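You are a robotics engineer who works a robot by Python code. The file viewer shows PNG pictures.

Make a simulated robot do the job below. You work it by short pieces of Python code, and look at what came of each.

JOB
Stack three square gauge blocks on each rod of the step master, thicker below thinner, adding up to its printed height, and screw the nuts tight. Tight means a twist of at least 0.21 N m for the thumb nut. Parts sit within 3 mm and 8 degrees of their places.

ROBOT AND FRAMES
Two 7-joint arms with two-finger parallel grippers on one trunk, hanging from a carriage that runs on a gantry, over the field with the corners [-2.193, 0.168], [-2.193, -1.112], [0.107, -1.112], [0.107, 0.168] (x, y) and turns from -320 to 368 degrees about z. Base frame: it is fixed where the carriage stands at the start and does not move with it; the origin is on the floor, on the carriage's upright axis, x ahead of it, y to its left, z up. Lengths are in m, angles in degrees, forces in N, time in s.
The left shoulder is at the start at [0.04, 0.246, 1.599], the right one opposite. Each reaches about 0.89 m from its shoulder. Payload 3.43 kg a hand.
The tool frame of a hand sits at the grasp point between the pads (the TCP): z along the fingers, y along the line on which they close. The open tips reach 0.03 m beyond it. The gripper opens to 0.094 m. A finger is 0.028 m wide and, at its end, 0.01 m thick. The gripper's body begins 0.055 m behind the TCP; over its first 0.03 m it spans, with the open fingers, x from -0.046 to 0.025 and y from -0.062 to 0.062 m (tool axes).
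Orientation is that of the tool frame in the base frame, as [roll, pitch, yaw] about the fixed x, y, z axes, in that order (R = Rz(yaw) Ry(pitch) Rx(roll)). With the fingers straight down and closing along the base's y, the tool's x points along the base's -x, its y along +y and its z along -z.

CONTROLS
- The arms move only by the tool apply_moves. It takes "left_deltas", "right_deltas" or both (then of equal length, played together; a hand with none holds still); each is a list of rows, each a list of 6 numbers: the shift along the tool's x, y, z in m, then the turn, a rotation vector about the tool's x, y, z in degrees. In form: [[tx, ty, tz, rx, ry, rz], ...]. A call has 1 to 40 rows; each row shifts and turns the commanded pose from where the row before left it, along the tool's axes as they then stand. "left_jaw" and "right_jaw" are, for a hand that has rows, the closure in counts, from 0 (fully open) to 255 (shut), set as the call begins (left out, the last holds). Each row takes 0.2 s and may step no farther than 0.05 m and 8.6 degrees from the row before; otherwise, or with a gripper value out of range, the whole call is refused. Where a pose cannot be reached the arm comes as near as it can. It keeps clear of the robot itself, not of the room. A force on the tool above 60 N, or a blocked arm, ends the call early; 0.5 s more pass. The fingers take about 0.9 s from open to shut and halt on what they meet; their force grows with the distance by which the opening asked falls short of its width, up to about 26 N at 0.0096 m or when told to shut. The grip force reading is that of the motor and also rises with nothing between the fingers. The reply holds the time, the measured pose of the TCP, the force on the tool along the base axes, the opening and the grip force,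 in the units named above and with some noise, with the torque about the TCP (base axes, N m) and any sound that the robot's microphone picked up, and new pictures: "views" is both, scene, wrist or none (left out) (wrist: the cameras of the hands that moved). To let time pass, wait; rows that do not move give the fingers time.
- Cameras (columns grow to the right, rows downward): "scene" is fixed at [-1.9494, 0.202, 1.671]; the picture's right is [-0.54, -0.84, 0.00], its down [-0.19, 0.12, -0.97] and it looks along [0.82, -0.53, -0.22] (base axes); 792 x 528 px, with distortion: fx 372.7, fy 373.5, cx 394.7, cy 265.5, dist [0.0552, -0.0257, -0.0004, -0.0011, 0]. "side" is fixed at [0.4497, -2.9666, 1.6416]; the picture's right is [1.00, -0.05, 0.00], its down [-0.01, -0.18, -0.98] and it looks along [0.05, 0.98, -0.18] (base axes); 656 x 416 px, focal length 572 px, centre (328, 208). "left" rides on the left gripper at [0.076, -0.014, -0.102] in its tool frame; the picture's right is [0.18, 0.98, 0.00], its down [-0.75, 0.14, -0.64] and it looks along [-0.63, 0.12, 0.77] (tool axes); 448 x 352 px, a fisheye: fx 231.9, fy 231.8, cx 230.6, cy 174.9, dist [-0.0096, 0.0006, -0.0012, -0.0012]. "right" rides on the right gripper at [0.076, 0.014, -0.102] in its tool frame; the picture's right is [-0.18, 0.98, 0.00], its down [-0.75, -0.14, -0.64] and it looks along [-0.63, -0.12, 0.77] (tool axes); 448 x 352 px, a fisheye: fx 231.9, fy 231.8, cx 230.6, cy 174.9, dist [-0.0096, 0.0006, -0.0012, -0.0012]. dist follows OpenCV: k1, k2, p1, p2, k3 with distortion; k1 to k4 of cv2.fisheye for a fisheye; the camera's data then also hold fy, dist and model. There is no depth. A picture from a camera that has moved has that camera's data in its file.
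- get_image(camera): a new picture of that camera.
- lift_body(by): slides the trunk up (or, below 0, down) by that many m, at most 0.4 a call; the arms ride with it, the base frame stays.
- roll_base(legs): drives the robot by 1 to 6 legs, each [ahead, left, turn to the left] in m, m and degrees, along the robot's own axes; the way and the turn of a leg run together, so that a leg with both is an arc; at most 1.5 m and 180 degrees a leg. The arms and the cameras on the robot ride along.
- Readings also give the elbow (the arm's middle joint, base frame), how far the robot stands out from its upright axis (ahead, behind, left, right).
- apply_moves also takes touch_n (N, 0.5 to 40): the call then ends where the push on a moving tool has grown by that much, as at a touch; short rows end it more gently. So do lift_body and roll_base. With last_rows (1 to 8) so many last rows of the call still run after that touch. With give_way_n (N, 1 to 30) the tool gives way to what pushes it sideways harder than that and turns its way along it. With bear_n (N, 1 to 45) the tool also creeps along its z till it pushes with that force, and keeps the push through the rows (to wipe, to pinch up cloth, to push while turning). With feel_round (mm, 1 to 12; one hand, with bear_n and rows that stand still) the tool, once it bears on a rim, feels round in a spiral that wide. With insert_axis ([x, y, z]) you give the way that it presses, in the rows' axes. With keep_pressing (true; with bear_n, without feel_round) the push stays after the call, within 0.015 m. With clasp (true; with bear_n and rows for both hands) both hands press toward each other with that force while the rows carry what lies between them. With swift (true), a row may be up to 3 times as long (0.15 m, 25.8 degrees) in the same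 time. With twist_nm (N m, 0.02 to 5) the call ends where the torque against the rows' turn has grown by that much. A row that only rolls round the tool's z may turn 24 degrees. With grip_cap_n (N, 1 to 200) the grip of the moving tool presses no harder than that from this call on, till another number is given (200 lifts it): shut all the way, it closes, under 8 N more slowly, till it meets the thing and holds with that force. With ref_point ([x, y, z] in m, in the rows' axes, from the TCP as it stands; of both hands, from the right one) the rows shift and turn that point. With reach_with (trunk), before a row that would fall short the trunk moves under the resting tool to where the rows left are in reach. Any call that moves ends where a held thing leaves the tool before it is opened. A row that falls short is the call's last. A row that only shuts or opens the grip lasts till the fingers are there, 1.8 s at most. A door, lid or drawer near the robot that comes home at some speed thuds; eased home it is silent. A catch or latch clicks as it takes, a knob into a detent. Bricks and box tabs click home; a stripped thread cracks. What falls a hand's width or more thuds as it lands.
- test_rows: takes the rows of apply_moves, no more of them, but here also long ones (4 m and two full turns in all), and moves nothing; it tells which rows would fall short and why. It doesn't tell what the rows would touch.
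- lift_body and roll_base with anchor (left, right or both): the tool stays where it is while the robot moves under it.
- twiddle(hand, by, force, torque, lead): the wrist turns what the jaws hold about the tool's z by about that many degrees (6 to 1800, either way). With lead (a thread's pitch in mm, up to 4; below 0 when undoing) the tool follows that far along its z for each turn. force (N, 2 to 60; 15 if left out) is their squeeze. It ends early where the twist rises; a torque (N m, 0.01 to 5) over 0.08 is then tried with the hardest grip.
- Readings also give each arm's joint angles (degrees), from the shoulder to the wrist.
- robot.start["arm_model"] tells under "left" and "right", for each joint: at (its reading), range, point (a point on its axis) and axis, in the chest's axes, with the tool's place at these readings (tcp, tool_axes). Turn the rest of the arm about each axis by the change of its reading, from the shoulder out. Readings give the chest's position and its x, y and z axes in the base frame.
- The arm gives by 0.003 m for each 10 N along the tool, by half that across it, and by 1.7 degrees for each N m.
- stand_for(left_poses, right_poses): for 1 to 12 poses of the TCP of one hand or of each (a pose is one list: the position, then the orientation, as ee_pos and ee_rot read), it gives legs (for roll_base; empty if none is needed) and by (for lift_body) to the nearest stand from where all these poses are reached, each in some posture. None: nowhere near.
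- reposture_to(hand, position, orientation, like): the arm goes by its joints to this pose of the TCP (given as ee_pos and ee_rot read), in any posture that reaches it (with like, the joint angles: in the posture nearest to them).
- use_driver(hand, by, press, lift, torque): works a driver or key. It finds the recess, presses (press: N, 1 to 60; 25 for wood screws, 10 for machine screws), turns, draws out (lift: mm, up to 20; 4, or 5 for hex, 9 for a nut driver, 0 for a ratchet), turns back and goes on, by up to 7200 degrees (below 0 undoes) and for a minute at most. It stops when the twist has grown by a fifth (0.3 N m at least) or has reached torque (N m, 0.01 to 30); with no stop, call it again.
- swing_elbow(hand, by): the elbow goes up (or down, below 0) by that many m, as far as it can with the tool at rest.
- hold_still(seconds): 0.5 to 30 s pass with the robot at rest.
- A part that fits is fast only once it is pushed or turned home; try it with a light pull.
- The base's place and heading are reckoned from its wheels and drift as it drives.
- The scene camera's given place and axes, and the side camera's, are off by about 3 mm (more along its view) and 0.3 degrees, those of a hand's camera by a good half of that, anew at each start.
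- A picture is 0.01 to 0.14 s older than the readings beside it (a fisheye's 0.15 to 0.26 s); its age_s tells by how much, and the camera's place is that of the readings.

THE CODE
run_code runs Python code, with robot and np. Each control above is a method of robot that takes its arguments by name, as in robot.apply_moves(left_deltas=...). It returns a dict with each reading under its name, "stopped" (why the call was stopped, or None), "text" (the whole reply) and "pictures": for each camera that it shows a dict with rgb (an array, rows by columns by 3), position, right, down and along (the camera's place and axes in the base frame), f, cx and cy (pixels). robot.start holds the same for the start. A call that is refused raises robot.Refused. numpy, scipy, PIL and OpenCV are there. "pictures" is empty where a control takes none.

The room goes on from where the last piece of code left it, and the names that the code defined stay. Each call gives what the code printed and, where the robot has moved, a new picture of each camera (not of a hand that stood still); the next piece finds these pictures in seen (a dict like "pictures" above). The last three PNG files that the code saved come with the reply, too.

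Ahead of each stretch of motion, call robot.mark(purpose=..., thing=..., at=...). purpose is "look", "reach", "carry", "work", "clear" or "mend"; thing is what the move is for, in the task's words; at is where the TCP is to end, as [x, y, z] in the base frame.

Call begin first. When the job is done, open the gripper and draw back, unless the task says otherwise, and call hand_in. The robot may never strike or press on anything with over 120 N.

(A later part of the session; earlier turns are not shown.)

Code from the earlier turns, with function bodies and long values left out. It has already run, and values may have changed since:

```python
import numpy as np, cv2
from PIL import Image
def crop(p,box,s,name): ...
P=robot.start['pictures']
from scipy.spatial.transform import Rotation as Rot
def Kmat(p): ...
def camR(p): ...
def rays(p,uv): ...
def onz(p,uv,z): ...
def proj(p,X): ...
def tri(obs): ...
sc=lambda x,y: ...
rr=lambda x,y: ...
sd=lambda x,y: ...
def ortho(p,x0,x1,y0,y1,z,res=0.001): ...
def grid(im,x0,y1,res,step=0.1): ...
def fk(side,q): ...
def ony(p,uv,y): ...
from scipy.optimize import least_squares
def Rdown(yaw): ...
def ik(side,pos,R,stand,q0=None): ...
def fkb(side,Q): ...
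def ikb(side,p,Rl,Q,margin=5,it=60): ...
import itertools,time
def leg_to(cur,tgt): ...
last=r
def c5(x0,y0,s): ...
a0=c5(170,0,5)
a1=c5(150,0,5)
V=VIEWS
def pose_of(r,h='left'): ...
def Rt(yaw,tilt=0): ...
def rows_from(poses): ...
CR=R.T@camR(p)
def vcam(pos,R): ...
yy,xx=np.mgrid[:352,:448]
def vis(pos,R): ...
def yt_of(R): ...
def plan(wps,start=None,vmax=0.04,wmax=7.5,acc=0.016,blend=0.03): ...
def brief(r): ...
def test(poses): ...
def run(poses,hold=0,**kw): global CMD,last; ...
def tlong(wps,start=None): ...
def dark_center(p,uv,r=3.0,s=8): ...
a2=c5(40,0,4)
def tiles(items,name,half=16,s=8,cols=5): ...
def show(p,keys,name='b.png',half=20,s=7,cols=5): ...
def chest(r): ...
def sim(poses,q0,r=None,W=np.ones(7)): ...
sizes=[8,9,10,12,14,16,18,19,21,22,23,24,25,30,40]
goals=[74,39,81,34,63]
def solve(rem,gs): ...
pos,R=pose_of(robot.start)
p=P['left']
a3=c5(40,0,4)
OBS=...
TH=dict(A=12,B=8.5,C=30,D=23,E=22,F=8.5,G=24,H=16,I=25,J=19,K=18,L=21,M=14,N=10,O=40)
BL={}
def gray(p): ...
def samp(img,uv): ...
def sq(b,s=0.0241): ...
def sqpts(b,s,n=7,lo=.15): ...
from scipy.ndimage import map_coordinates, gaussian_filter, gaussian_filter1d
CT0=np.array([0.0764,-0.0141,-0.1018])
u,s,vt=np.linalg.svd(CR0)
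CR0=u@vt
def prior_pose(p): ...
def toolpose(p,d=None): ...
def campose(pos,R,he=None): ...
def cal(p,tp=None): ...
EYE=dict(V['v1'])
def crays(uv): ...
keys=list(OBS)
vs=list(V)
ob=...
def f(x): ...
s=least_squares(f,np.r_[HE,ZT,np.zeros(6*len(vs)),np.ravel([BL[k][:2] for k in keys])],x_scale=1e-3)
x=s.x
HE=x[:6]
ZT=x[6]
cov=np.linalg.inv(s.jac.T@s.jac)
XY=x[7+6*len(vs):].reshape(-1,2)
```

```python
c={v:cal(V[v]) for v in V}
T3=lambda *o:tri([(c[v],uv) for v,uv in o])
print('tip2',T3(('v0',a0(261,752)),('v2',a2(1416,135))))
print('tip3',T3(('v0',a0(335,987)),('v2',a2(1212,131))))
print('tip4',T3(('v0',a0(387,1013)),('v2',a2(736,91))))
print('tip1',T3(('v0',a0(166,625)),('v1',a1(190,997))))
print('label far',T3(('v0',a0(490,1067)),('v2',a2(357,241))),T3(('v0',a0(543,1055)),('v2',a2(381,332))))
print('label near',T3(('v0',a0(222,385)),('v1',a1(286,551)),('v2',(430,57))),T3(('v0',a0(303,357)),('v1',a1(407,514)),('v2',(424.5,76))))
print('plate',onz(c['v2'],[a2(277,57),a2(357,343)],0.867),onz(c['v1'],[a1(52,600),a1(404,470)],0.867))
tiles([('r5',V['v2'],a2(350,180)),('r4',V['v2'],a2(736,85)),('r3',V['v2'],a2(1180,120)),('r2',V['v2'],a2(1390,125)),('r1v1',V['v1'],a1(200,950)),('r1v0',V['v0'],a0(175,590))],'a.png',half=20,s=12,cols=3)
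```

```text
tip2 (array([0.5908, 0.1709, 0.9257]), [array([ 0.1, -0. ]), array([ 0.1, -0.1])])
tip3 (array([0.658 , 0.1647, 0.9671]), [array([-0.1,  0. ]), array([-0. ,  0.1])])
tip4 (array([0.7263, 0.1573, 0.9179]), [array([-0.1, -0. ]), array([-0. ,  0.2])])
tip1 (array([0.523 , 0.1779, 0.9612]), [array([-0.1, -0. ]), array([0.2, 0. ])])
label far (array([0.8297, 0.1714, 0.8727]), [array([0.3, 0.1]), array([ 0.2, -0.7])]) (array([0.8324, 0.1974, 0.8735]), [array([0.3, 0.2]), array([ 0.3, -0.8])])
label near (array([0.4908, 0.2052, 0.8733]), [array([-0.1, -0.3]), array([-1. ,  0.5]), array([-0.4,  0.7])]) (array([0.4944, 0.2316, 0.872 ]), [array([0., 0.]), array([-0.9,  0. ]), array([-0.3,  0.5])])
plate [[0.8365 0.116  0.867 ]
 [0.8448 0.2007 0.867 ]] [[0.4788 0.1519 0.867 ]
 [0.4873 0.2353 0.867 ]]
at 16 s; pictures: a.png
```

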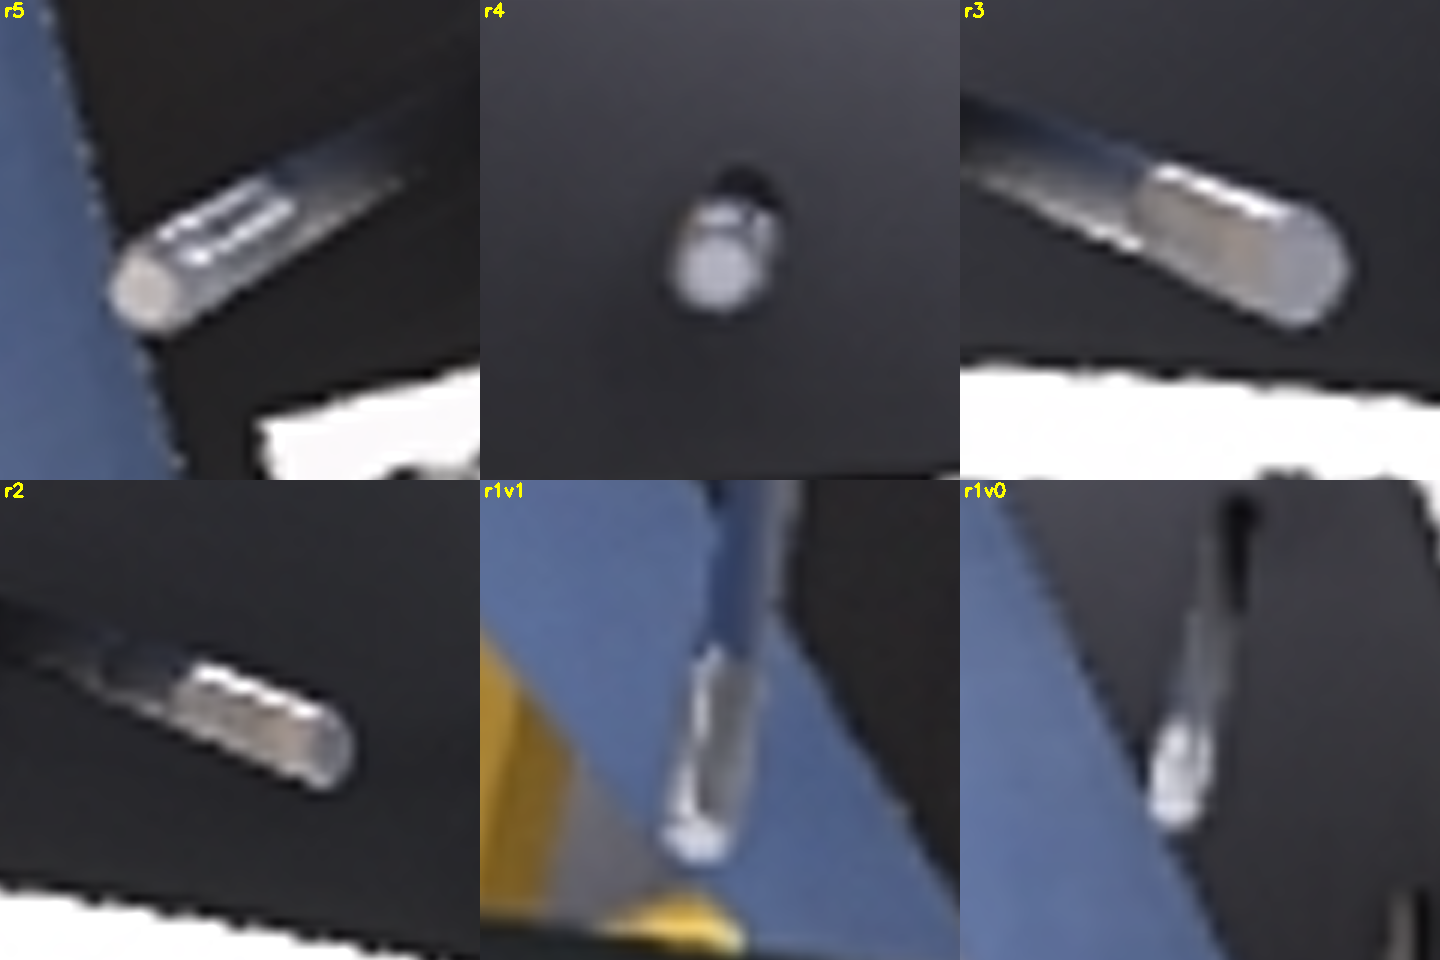

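```python
HT=[74,39,81,34,63]
NU={'n1':onz(c['v3'],[a3(1143,506)],0.861)[0],'n2':onz(c['v3'],[a3(559,626)],0.861)[0],'n3':onz(c['v3'],[a3(102,328)],0.861)[0]}
print(NU, T3(('v3',a3(1143,506)),('v0',a0(1080,600)),('v1',a1(1367,795))),T3(('v3',a3(559,626)),('v0',a0(1163,829))),T3(('v3',a3(102,328)),('v0',a0(977,1028))))
G=dict(zt=ZT,s=0.0241,rh=0.0034,bb=0.0,bh=0.,bl=0.,mx=0.658,my=0.1643,ma=np.radians(-5.8),pp=0.068,zp=0.872,te=0.0145,rr=0.003,lx0=-0.1705,lx1=0.1705,ly0=0.024,ly1=0.050,px0=-0.178,px1=0.178,py0=-0.031,py1=0.053,nr=0.012,nh=0.012,nrh=0.0025,hF=0.0085,hB=0.0085)
for i in range(6): G['he%d'%i]=HE[i]
for k,b in BL.items(): G[k+'x'],G[k+'y'],G[k+'a']=b[:3]
for k,b in NU.items(): G[k+'x'],G[k+'y']=b[:2]
def he_(g): return np.array([g['he%d'%i] for i in range(6)])
def m2w(g,x,y,z):
    ca,sa=np.cos(g['ma']),np.sin(g['ma']); x,y,z=np.broadcast_arrays(x,y,z)
    return np.stack([g['mx']+ca*x-sa*y,g['my']+sa*x+ca*y,z*1.0],-1)
def rodtip(i,g=None):
    g=g or G; return m2w(g,(i-3)*g['pp'],0.,g['zp']+HT[i-1]/1000+g['te'])
def btop(k,g): return g['zt']+g.get('h'+k,TH[k]/1000)
_t=np.linspace(-.75,.75,7); _SQ=np.vstack([np.c_[np.ones(7),_t],np.c_[-_t,np.ones(7)],np.c_[-np.ones(7),-_t],np.c_[_t,-np.ones(7)]]); _SN=np.repeat([[1,0],[0,1],[-1,0],[0,-1]],7,0)
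_a=np.arange(12)*np.pi/6; _CI=np.c_[np.cos(_a),np.sin(_a)]
def z0(a): return np.c_[a,np.zeros(len(a))]
def rect(g,x0,x1,y0,y1,z,n=36,m=4):
    tx=np.linspace(.02,.98,n); ty=np.linspace(.15,.85,m)
    x=np.r_[x0+(x1-x0)*tx,x0+(x1-x0)*tx,np.full(m,x0),np.full(m,x1)]; y=np.r_[np.full(n,y0),np.full(n,y1),y0+(y1-y0)*ty,y0+(y1-y0)*ty]
    N=np.repeat([[0,-1],[0,1],[-1,0],[1,0]],[n,n,m,m],0); ca,sa=np.cos(g['ma']),np.sin(g['ma'])
    return m2w(g,x,y,z),z0(N@np.array([[ca,sa],[-sa,ca]]))
def contour(ob,g,o):
    """-> points, outward 3D normals, polarity (+1 bright inside, 0 any), bias name"""
    t,k=ob
    if t=='top':
        ca,sa=np.cos(g[k+'a']),np.sin(g[k+'a']); M=np.array([[ca,sa],[-sa,ca]])
        return z0(_SQ@M*g['s']/2)+[g[k+'x'],g[k+'y'],btop(k,g)],z0(_SN@M),1,'bb'
    if t=='hole': return z0(_CI*g['rh'])+[g[k+'x'],g[k+'y'],btop(k,g)],z0(_CI),-1,'bh'
    if t=='nut': return z0(_CI*g['nr'])+[g[k+'x'],g[k+'y'],g['zt']+g['nh']],z0(_CI),1,'bb'
    if t=='nhole': return z0(_CI*g['nrh'])+[g[k+'x'],g[k+'y'],g['zt']+g['nh']],z0(_CI),-1,'bh'
    if t=='label': return rect(g,g['lx0'],g['lx1'],g['ly0'],g['ly1'],g['zp']+0.0002)+(1,'bl')
    if t=='rod':
        T=rodtip(k,g); d=T-o; d[2]=0; d/=np.linalg.norm(d); e=np.array([-d[1],d[0],0])
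        X=[T+s*e*g['rr']-[0,0,z] for s in (1,-1) for z in (0.002,0.004,0.006,0.008,0.010,0.012)]; N=[s*e for s in (1,-1) for z in range(6)]
        for a in np.radians([-45,-22,0,22,45]):
            n=d*np.cos(a)+e*np.sin(a); X.append(T+n*g['rr']-[0,0,0.0005]); N.append(n)
        return np.array(X),np.array(N),1,'bb'
def projc(c):
    r=np.hypot(c[:,0],c[:,1]); th=np.arctan2(r,c[:,2]); k=EYE['dist']; t2=th*th
    s=th*(1+t2*(k[0]+t2*(k[1]+t2*(k[2]+t2*k[3]))))/np.maximum(r,1e-12)
    return np.c_[231.9*c[:,0]*s+230.6,231.8*c[:,1]*s+174.9]
def fmask(p):
    if 'free' not in p:
        m=np.zeros((352,448),np.uint8); w=p.get('w',0.094)/2
        cv2.fillPoly(m,[np.array([(60,190),(200,205),(376,225),(400,352),(40,352)])],1)
        o,M=campose(np.zeros(3),np.eye(3))
        for s in (1,-1):
            for (za,zb,th) in ((0.031,0.0,0.011),(0.005,-0.06,0.018)):
                B=np.array([[x,s*(w+y),z] for x in (-.015,.015) for y in (-0.001,th) for z in (za,zb)])
                cv2.fillConvexPoly(m,cv2.convexHull(projc((B-o)@M).round().astype(np.int32)),1)
        m[np.hypot(xx-230,yy-175)>243]=1
        p['free']=cv2.distanceTransform(np.pad(1-m,1),cv2.DIST_L2,3)[1:-1,1:-1]
    return p['free']
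def find_edges(img,uv,n,pol,rng=2.0,thr=8):
    t=np.arange(-rng-1.25,rng+1.26,.25); Q=uv[:,None]+t[None,:,None]*n[:,None]
    pr=map_coordinates(img,[Q[...,1],Q[...,0]],order=3,mode='nearest')
    gr=-pol*gaussian_filter1d(pr,1.6,axis=1,order=1)*4 if pol else np.abs(gaussian_filter1d(pr,1.6,axis=1,order=1)*4)
    j=5+np.argmax(gr[:,5:-5],1); i=np.arange(len(uv)); a,b,c_=gr[i,j-1],gr[i,j],gr[i,j+1]
    off=t[j]+.25*np.clip(0.5*(a-c_)/np.minimum(a-2*b+c_,-1e-6),-1,1)
    return off,(b>thr)&(b>=a)&(b>=c_)
def associate(p,obs,g,rng=2.0,tp=None,mfree=2.5):
    o,M=campose(*(tp or toolpose(p)),he_(g)); out=[]; fr=fmask(p)
    for ob in obs:
        X,N,pol,bn=contour(ob,g,o); cc=(X-o)@M
        if cc[:,2].max()<0.02: continue
        uv=projc(cc); Tn=np.cross(N,[0,0,1.])
        if ob[0]=='rod': Tn[:12]=[0,0,1]
        tg=projc((X+1e-4*Tn-o)@M)-uv; n=np.c_[-tg[:,1],tg[:,0]]; n/=np.linalg.norm(n,axis=1)[:,None]
        n*=np.sign(((projc((X+1e-4*N-o)@M)-uv)*n).sum(1))[:,None]
        ok=(uv[:,0]>2)&(uv[:,0]<445)&(uv[:,1]>2)&(uv[:,1]<349)
        ok[ok]=fr[uv[ok,1].round().astype(int),uv[ok,0].round().astype(int)]>mfree
        if ob[0] in('hole','nhole') and (ok.sum()<9 or np.linalg.norm(cc[0])>0.33): continue
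        if ok.sum()<4: continue
        off,good=find_edges(gray(p),uv,n,pol,rng if ob[0] not in('hole','nhole') else min(rng,1.5)); ok&=good
        if ok.sum()>=4: out.append((ob,ok,(uv+off[:,None]*n)[ok],n[ok]))
    return out
def resid(A,g,tp):
    o,M=campose(*tp,he_(g)); r=[]
    for ob,ok,m,n in A:
        X,N,pol,bn=contour(ob,g,o); r.append(((projc((X[ok]-o)@M)-m)*n).sum(1)+g[bn])
    return np.concatenate(r) if r else np.zeros(0)
def overlay(p,A,g,name,box=(40,0,448,230),s=4,tp=None):
    im=cv2.resize(p['rgb'][box[1]:box[3],box[0]:box[2]],None,fx=s,fy=s,interpolation=cv2.INTER_CUBIC)
    o,M=campose(*(tp or toolpose(p)),he_(g)); F=lambda q:tuple(np.round((q-box[:2]+.5)*s-.5).astype(int).tolist())
    for ob,ok,m,n in A:
        for q in m: cv2.circle(im,F(q),1,(0,255,0),-1)
        for q in projc((contour(ob,g,o)[0]-o)@M): cv2.circle(im,F(q),1,(255,0,0),-1)
    Image.fromarray(im).save(name)
ALL=[('top',k) for k in BL]+[('hole',k) for k in BL]+[('nut',k) for k in NU]+[('nhole',k) for k in NU]+[('label',0)]+[('rod',i) for i in range(1,6)]
for v in V: V[v]['obs']=list(ALL)
A=associate(V['v2'],ALL,G); overlay(V['v2'],A,G,'a.png'); A=associate(V['v3'],ALL,G); overlay(V['v3'],A,G,'b.png')
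```

```text
{'n1': array([0.6938, 0.4875, 0.861 ]), 'n2': array([0.8487, 0.5379, 0.861 ]), 'n3': array([0.9505, 0.4221, 0.861 ])} (array([0.6946, 0.4862, 0.8626]), [array([-0. ,  0.1]), array([-0., -0.]), array([0., 0.])]) (array([0.8482, 0.5366, 0.862 ]), [array([ 0. , -0.1]), array([0., 0.])]) (array([0.9561, 0.4245, 0.8554]), [array([ 0. , -0.2]), array([0.1, 0. ])])
at 16 s; pictures: a.png, b.png
```

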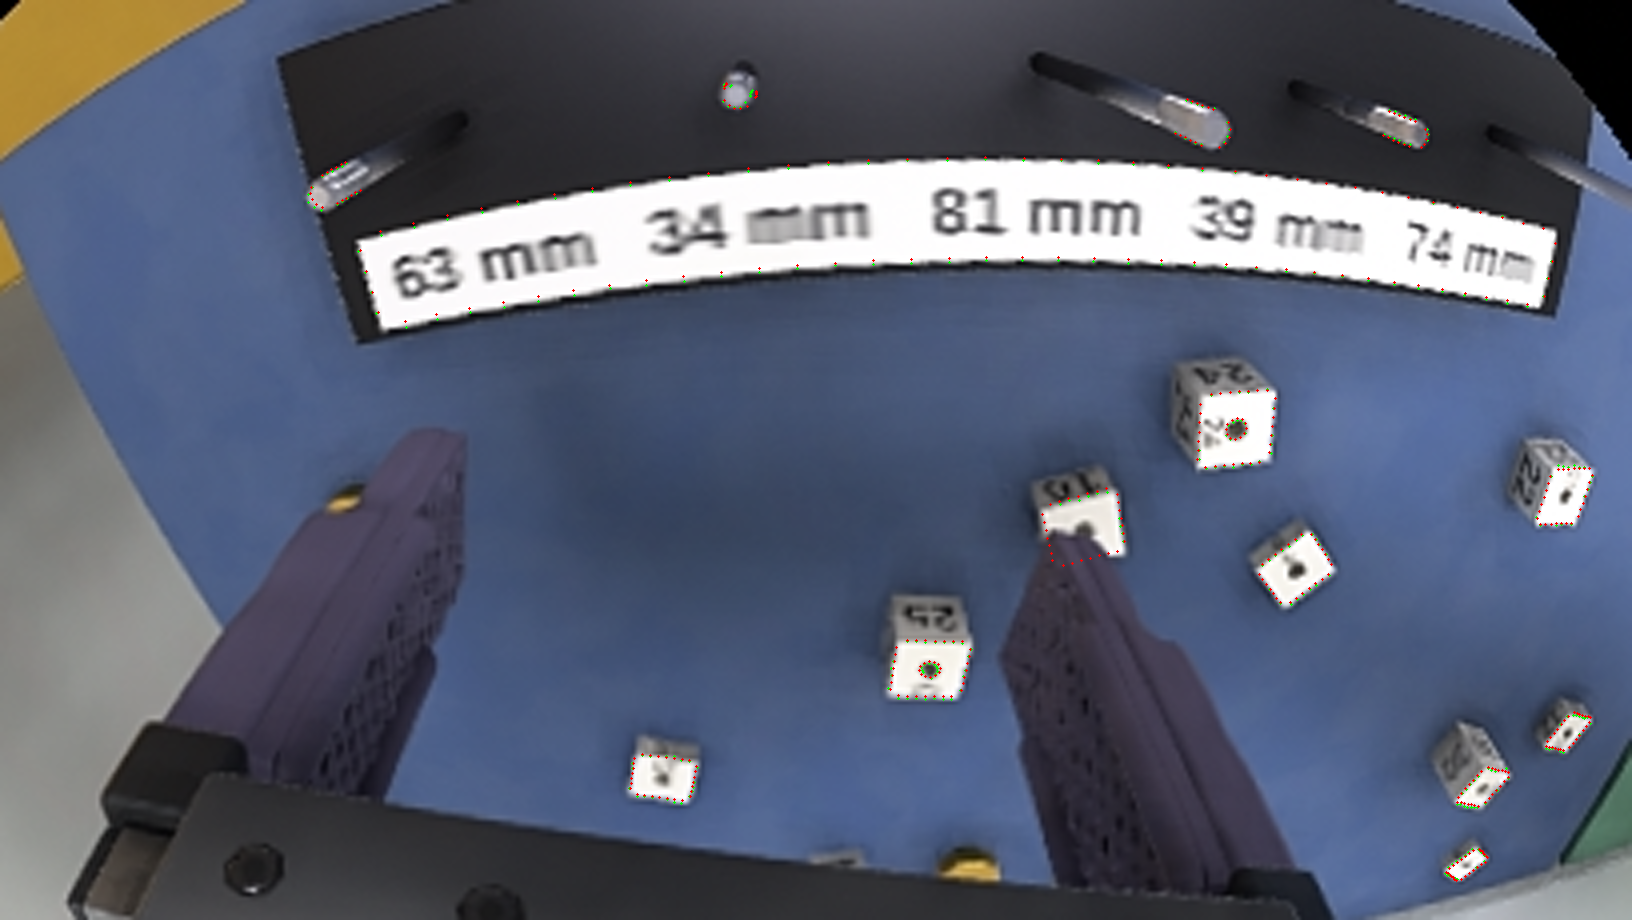

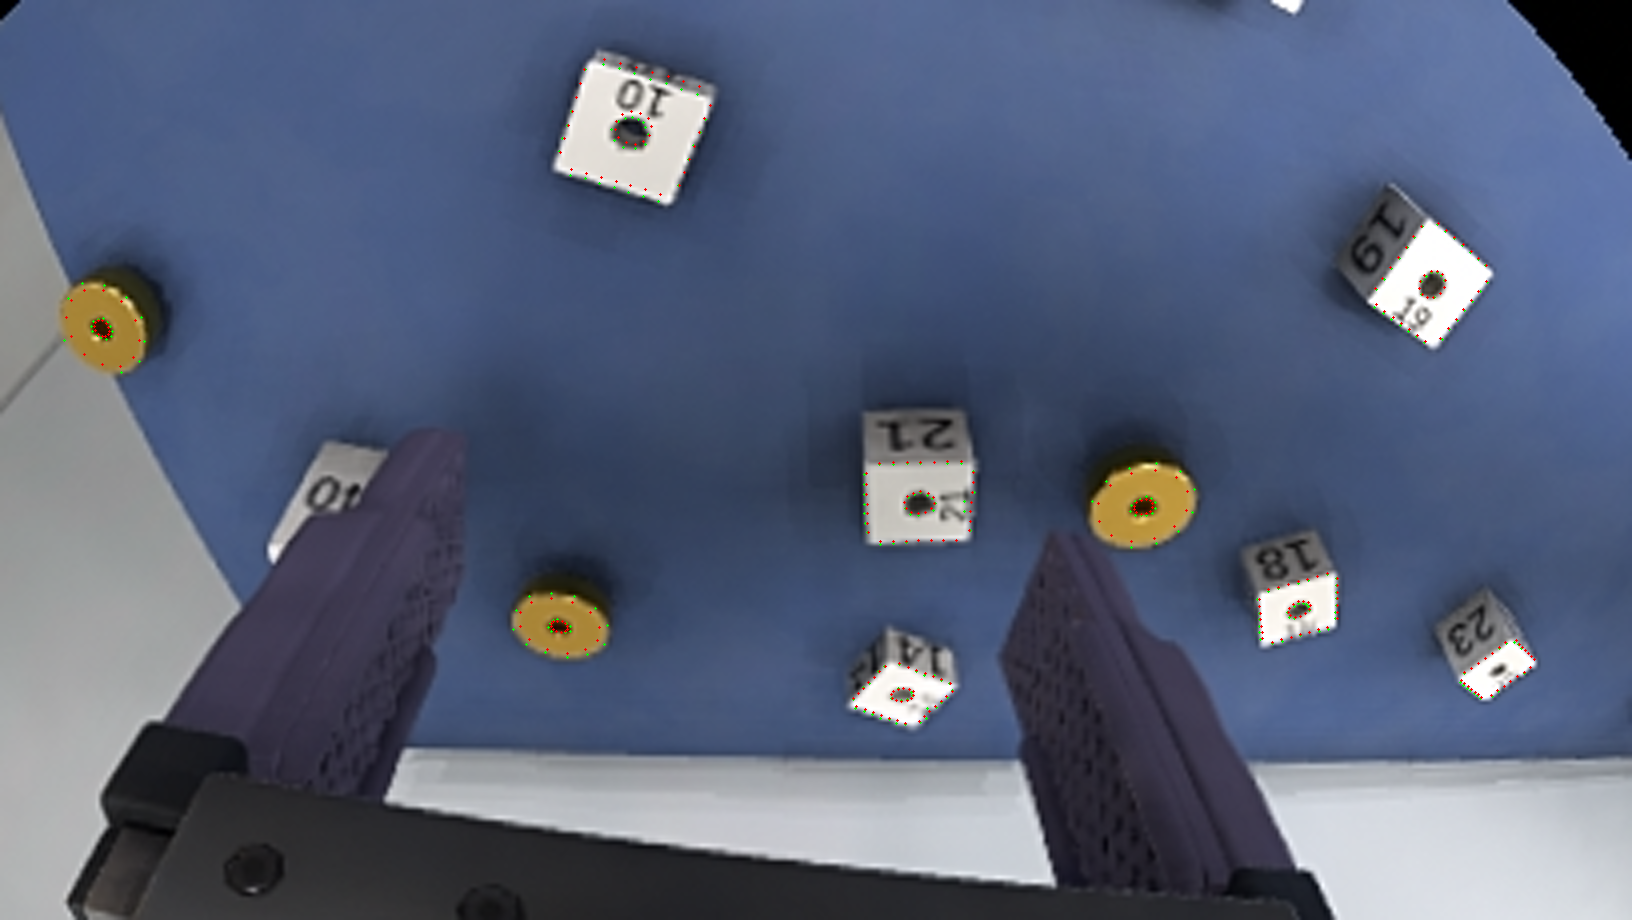

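```python
SIG={k:0.003 for k in G}
for k in G:
    if k[-1]=='a': SIG[k]=0.08
SIG.update(bb=.3,bh=.3,bl=.3,s=0.0005,rh=0.0005,rr=0.0003,nrh=0.0006,pp=0.0005,he0=.002,he1=.002,he2=.002,he3=.005,he4=.005,he5=.005)
G0=dict(G); 
for i in range(6): G0['he%d'%i]=0.
DS=np.r_[[0.0004]*3,[np.radians(.07)]*3]
class Rec(dict):
    def __init__(s,g): super().__init__(g); s.used=set()
    def __getitem__(s,k): s.used.add(k); return dict.__getitem__(s,k)
    def get(s,k,d=None):
        if k in s: s.used.add(k)
        return dict.get(s,k,d)
def ba(vs,free=None,iters=3,rng=2.0,sig=0.5,verbose=True):
    global HE
    names=[k for k in G if free is None or k in free]; ix={k:i for i,k in enumerate(names)}; n=len(names)+6*len(vs)
    for it in range(iters):
        H=np.zeros((n,n)); b=np.zeros(n); stats=[]
        for k,i in ix.items(): H[i,i]+=1/SIG[k]**2; b[i]+=(G[k]-G0[k])/SIG[k]**2
        for j,v in enumerate(vs):
            p=V[v]; o=len(names)+6*j; ds=p.get('ds',DS); H[o:o+6,o:o+6]+=np.diag(1/ds**2); b[o:o+6]+=p['d']/ds**2
            tp=toolpose(p); A=associate(p,p['obs'],G,rng if it==0 else min(rng,1.5)); p['A']=A; rs=[]
            tps=[toolpose(p,p['d']+1e-5*np.eye(6)[m]) for m in range(6)]
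            for a in A:
                g=Rec(G); r=resid([a],g,tp); cols=[];J=[]
                for k in g.used:
                    if k in ix: g2=dict(G); g2[k]+=1e-5; cols.append(ix[k]); J.append((resid([a],g2,tp)-r)/1e-5)
                for m in range(6): cols.append(o+m); J.append((resid([a],G,tps[m])-r)/1e-5)
                J=np.array(J).T; w=1/(1+(r/0.4)**2)/sig**2
                H[np.ix_(cols,cols)]+=J.T@(J*w[:,None]); b[cols]+=J.T@(w*r); rs.append(r)
            rs=np.concatenate(rs) if rs else np.zeros(1); stats.append((v,len(rs),round(float(1.48*np.median(np.abs(rs))),2)))
        dx=-np.linalg.solve(H,b)
        for k,i in ix.items(): G[k]+=dx[i]
        for j,v in enumerate(vs): V[v]['d']=V[v]['d']+dx[len(names)+6*j:][:6]
        HE=he_(G)
    sd=np.sqrt(np.diag(np.linalg.inv(H)))
    if verbose: print(stats)
    out={k:sd[i] for k,i in ix.items()}
    for j,v in enumerate(vs): out[v]=sd[len(names)+6*j:][:6]
    return out
t0=time.time(); sd_=ba(list(V),iters=6); print(time.time()-t0)
def rep(keys,sd_): print({k:(round(float(G[k]*(57.296 if (k[-1]=='a' or k in('he3','he4','he5')) else 1 if k in('bb','bh','bl') else 1000)),2),round(float(sd_.get(k,0)*1000),2)) for k in keys})
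rep(list(G),sd_)
for v in V: print(v,V[v]['d'][:3]*1000,np.degrees(V[v]['d'][3:]))
```

```text
[('v0', 469, 0.21), ('v1', 308, 0.18), ('v2', 408, 0.18), ('v3', 295, 0.19), ('v4', 196, 0.18)]
5.847720384597778
{'zt': (849.49, 1.39), 's': (23.92, 0.11), 'rh': (3.57, 0.15), 'bb': (0.17, 35.99), 'bh': (-0.2, 132.9), 'bl': (0.21, 142.02), 'mx': (658.52, 0.37), 'my': (164.05, 0.38), 'ma': (-5.61, 1.34), 'pp': (67.95, 0.12), 'zp': (872.33, 1.41), 'te': (15.16, 0.34), 'rr': (2.75, 0.06), 'lx0': (-169.9, 0.39), 'lx1': (170.49, 0.45), 'ly0': (24.92, 0.22), 'ly1': (51.01, 0.23), 'px0': (-178.0, 3.0), 'px1': (178.0, 3.0), 'py0': (-31.0, 3.0), 'py1': (53.0, 3.0), 'nr': (13.61, 0.13), 'nh': (13.64, 0.27), 'nrh': (3.43, 0.2), 'hF': (9.0, 0.25), 'hB': (7.77, 0.67), 'he0': (-0.02, 0.38), 'he1': (2.04, 0.33), 'he2': (0.6, 1.34), 'he3': (-0.17, 0.94), 'he4': (0.25, 1.14), 'he5': (-0.1, 1.07), 'Ex': (457.08, 0.28), 'Ey': (305.39, 0.29), 'Ea': (86.84, 12.99), 'Fx': (568.19, 0.27), 'Fy': (336.83, 0.29), 'Fa': (37.71, 14.96), 'Gx': (606.52, 0.31), 'Gy': (269.68, 0.32), 'Ga': (1.67, 18.48), 'Ix': (704.85, 0.35), 'Iy': (346.0, 0.39), 'Ia': (76.86, 21.57), 'Nx': (810.49, 0.42), 'Ny': (397.51, 0.46), 'Na': (66.36, 11.65), 'Jx': (644.43, 0.31), 'Jy': (409.81, 0.34), 'Ja': (70.67, 14.01), 'Ox': (897.06, 0.79), 'Oy': (489.55, 0.75), 'Oa': (69.87, 45.34), 'Lx': (752.1, 0.4), 'Ly': (482.33, 0.46), 'La': (5.06, 15.87), 'Mx': (748.55, 0.46), 'My': (565.13, 0.55), 'Ma': (63.02, 22.74), 'Kx': (638.12, 0.36), 'Ky': (515.5, 0.4), 'Ka': (25.48, 15.16), 'Dx': (548.14, 0.34), 'Dy': (532.02, 0.39), 'Da': (62.7, 14.73), 'Cx': (442.7, 0.31), 'Cy': (462.16, 0.34), 'Ca': (65.73, 12.39), 'Ax': (372.77, 0.39), 'Ay': (458.17, 0.37), 'Aa': (68.81, 14.37), 'Bx': (392.45, 0.49), 'By': (569.32, 0.82), 'Ba': (47.85, 20.14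), 'Hx': (651.42, 0.38), 'Hy': (305.22, 0.42), 'Ha': (8.31, 31.47), 'n1x': (694.58, 0.38), 'n1y': (485.95, 0.47), 'n2x': (847.75, 0.56), 'n2y': (535.94, 0.68), 'n3x': (948.86, 0.75), 'n3y': (421.17, 0.66)}
v0 [ 0.3439 -0.0128  0.1487] [ 0.0173 -0.0447 -0.0243]
v1 [-0.1764 -0.1006  0.6755] [ 0.0654 -0.0827 -0.0045]
v2 [ 0.1517 -0.4688 -0.8402] [-0.0732 -0.0675 -0.0389]
v3 [-0.6491  0.188  -0.3725] [-0.0099 -0.003   0.0306]
v4 [0.2452 0.2611 0.376 ] [ 0.0159 -0.0512  0.0322]
at 16 s; pictures: none, as the robot has not moved
```

```python
c={v:cal(V[v]) for v in V}
print('table back edge',onz(c['v3'],[a3(500,748),a3(900,755),a3(1500,757)],G['zt']),onz(c['v4'],[a3(100,565),a3(600,700),a3(900,775)],G['zt']))
Image.fromarray(np.vstack([np.hstack([cv2.resize(V[v]['rgb'],None,fx=2,fy=2,interpolation=cv2.INTER_CUBIC) for v in vv]) for vv in (('v0','v1'),('v2','v3'))])).save('a.png')
crop(seen['scene'],(60,240,180,350),9,'b.png')
crop(P['scene'],(95,220,245,310),9,'c.png')
```

```text
table back edge [[0.892  0.6217 0.8495]
 [0.7437 0.6194 0.8495]
 [0.468  0.6189 0.8495]] [[0.5999 0.6215 0.8495]
 [0.424  0.6219 0.8495]
 [0.3192 0.6213 0.8495]]
at 16 s; pictures: a.png, b.png, c.png
```

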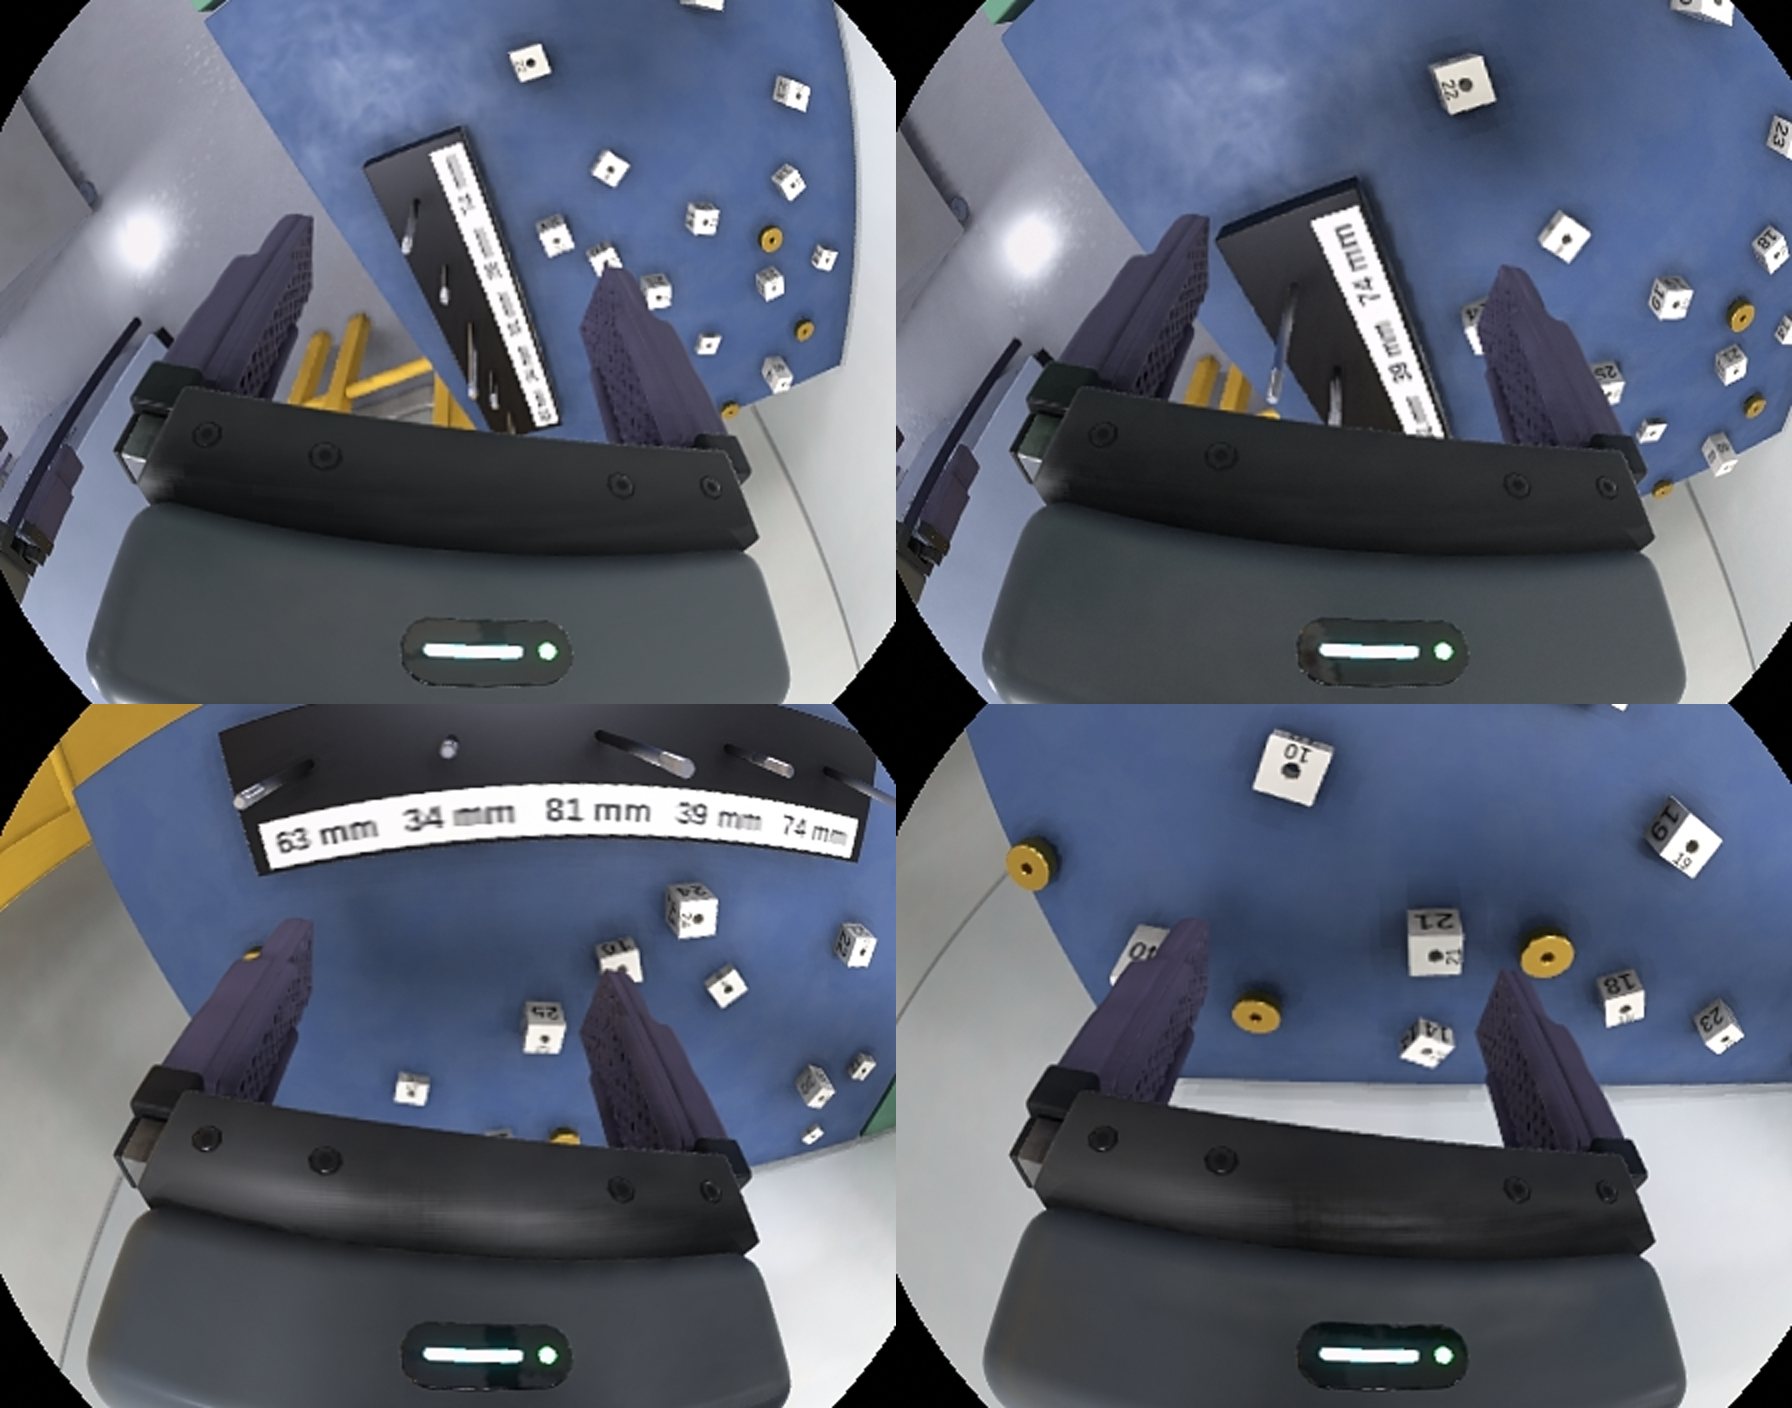

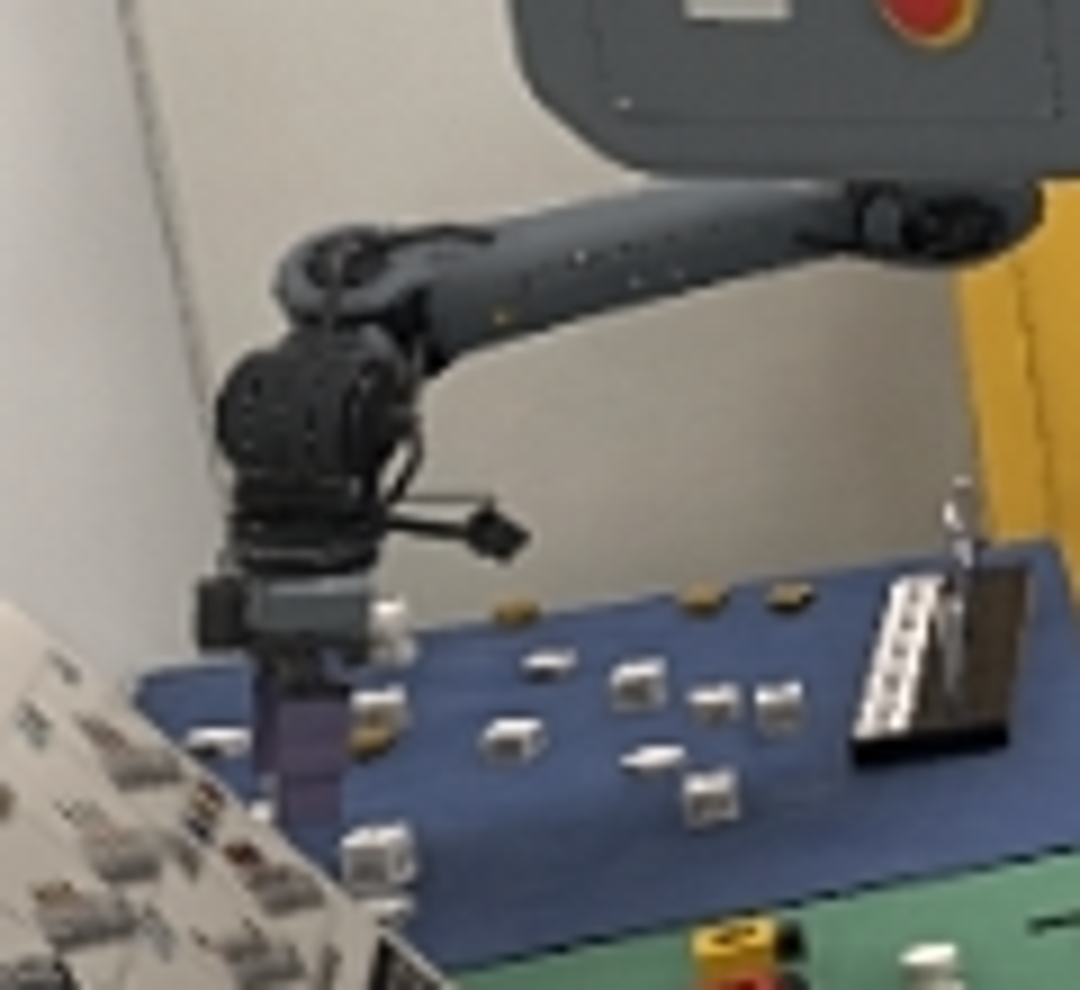

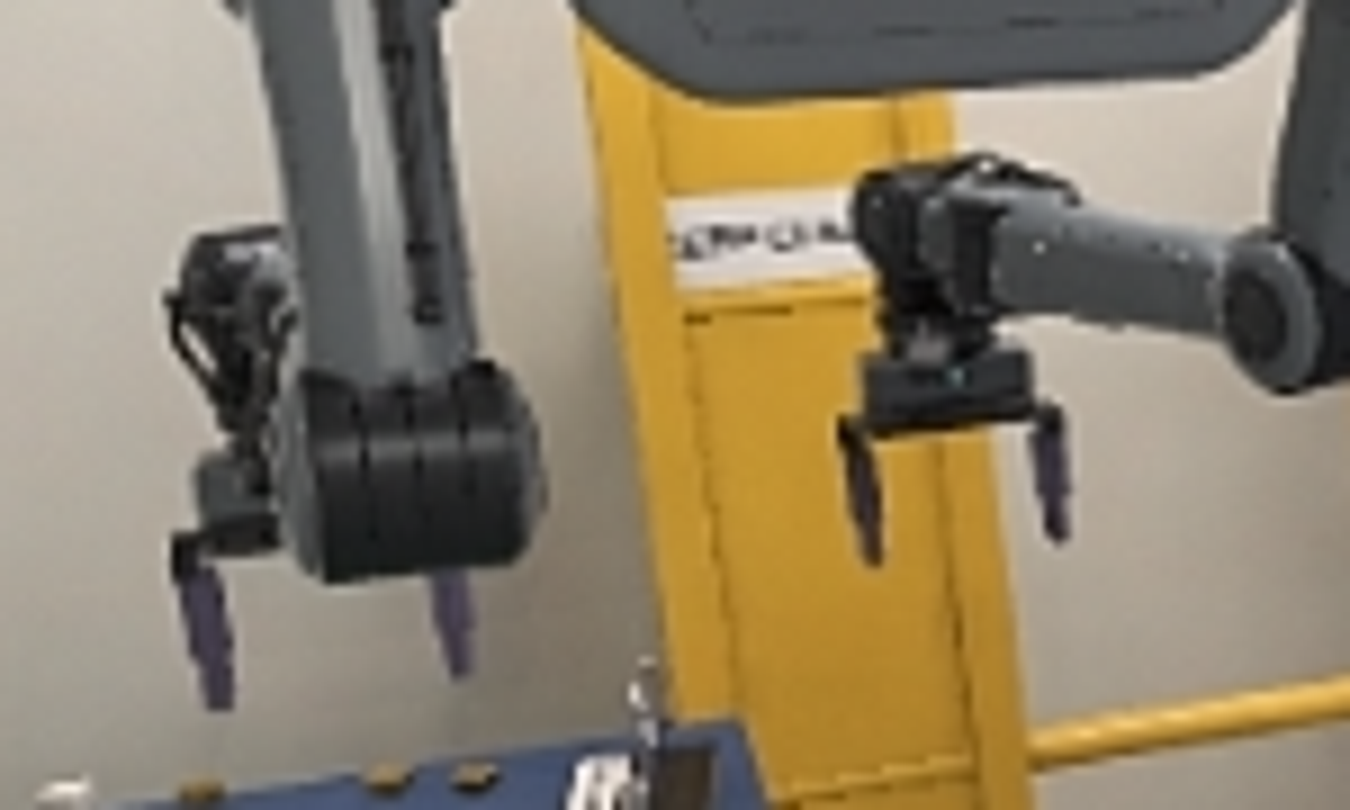

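```python
LN={'v0':[(762,408),(820,545),(860,675)],'v2':[(120,476),(85,556),(62,646)],'v3':[(109,174),(54,231),(4,306)],'v1':[(792,485),(829,570),(859,670)]}
A=[];b=[]
for v,pts in LN.items():
    for u in pts:
        u=np.array(u)/2-.25; g=gray(V[v]); us=np.arange(-3,3.01,.25); u[0]+=us[np.argmin(gaussian_filter1d(map_coordinates(g,[np.full(len(us),u[1]),u[0]+us],order=3,mode='nearest'),2))]
        d=rays(c[v],[u])[0][:2]; d/=np.linalg.norm(d); n=np.array([-d[1],d[0]]); A.append(n); b.append(n@c[v]['position'][:2])
x=np.linalg.lstsq(np.array(A),np.array(b),rcond=None)[0]; print(x,(np.array(A)@x-b)*1000)
MA=np.degrees(G['ma'])
def bpos(k): return np.array([G[k+'x'],G[k+'y'],0.])
def byaw(k,near): a=np.degrees(G[k+'a']); return a+90*round((near-a)/90)
Z=lambda z:np.array([0,0,z])
for i in range(1,6): print(i,rodtip(i))
for hy in (66,156):
  for py in (MA+90,MA):
    R=Rt(byaw('C',hy)); T=rodtip(1)*[1,1,0]
    print(hy,py,tlong([(bpos('C')+Z(.93),R),(bpos('C')+Z(.892),R),(bpos('C')+Z(.95),R),(T+[0,.04,1.01],Rt(py)),(T+Z(1.01),Rt(py)),(T+Z(.915),Rt(py)),(T+Z(1.0),Rt(py))]))
```

```text
[1.4637 0.6344] [ -3.5744   1.1298   3.4327   0.1026  -1.5662   0.0997   1.7513   2.3238   2.9842   2.2354   1.3549 -10.3024]
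1 [0.5233 0.1773 0.9615]
2 [0.5909 0.1707 0.9265]
3 [0.6585 0.164  0.9685]
4 [0.7261 0.1574 0.9215]
5 [0.7938 0.1508 0.9505]
66 84.38884914183184 left hand would fall short: row 5, 6, 7 (row 5: joint 2, 3 at its end (1 is at the shoulder); short by 0.036 m and 0.0 degrees; another posture of the arm reaches the last pose; with reach_with the robot looks for a place from which the rows are in reach)
66 -5.611150858168164 left hand would fall short: row 5, 6, 7 (row 5: joint 2, 3 at its end (1 is at the shoulder); short by 0.035 m and 0.0 degrees; another posture of the arm reaches the last pose; with reach_with the robot looks for a place from which the rows are in reach)
156 84.38884914183184 left hand would fall short: row 5, 6, 7 (row 5: joint 2, 3 at its end (1 is at the shoulder); short by 0.035 m and 0.0 degrees; another posture of the arm reaches the last pose; with reach_with the robot looks for a place from which the rows are in reach)
156 -5.611150858168164 left hand would fall short: row 5, 6, 7 (row 5: joint 2, 3 at its end (1 is at the shoulder); short by 0.035 m and 0.0 degrees; another posture of the arm reaches the last pose; with reach_with the robot looks for a place from which the rows are in reach)
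at 16 s; pictures: scene, side
```

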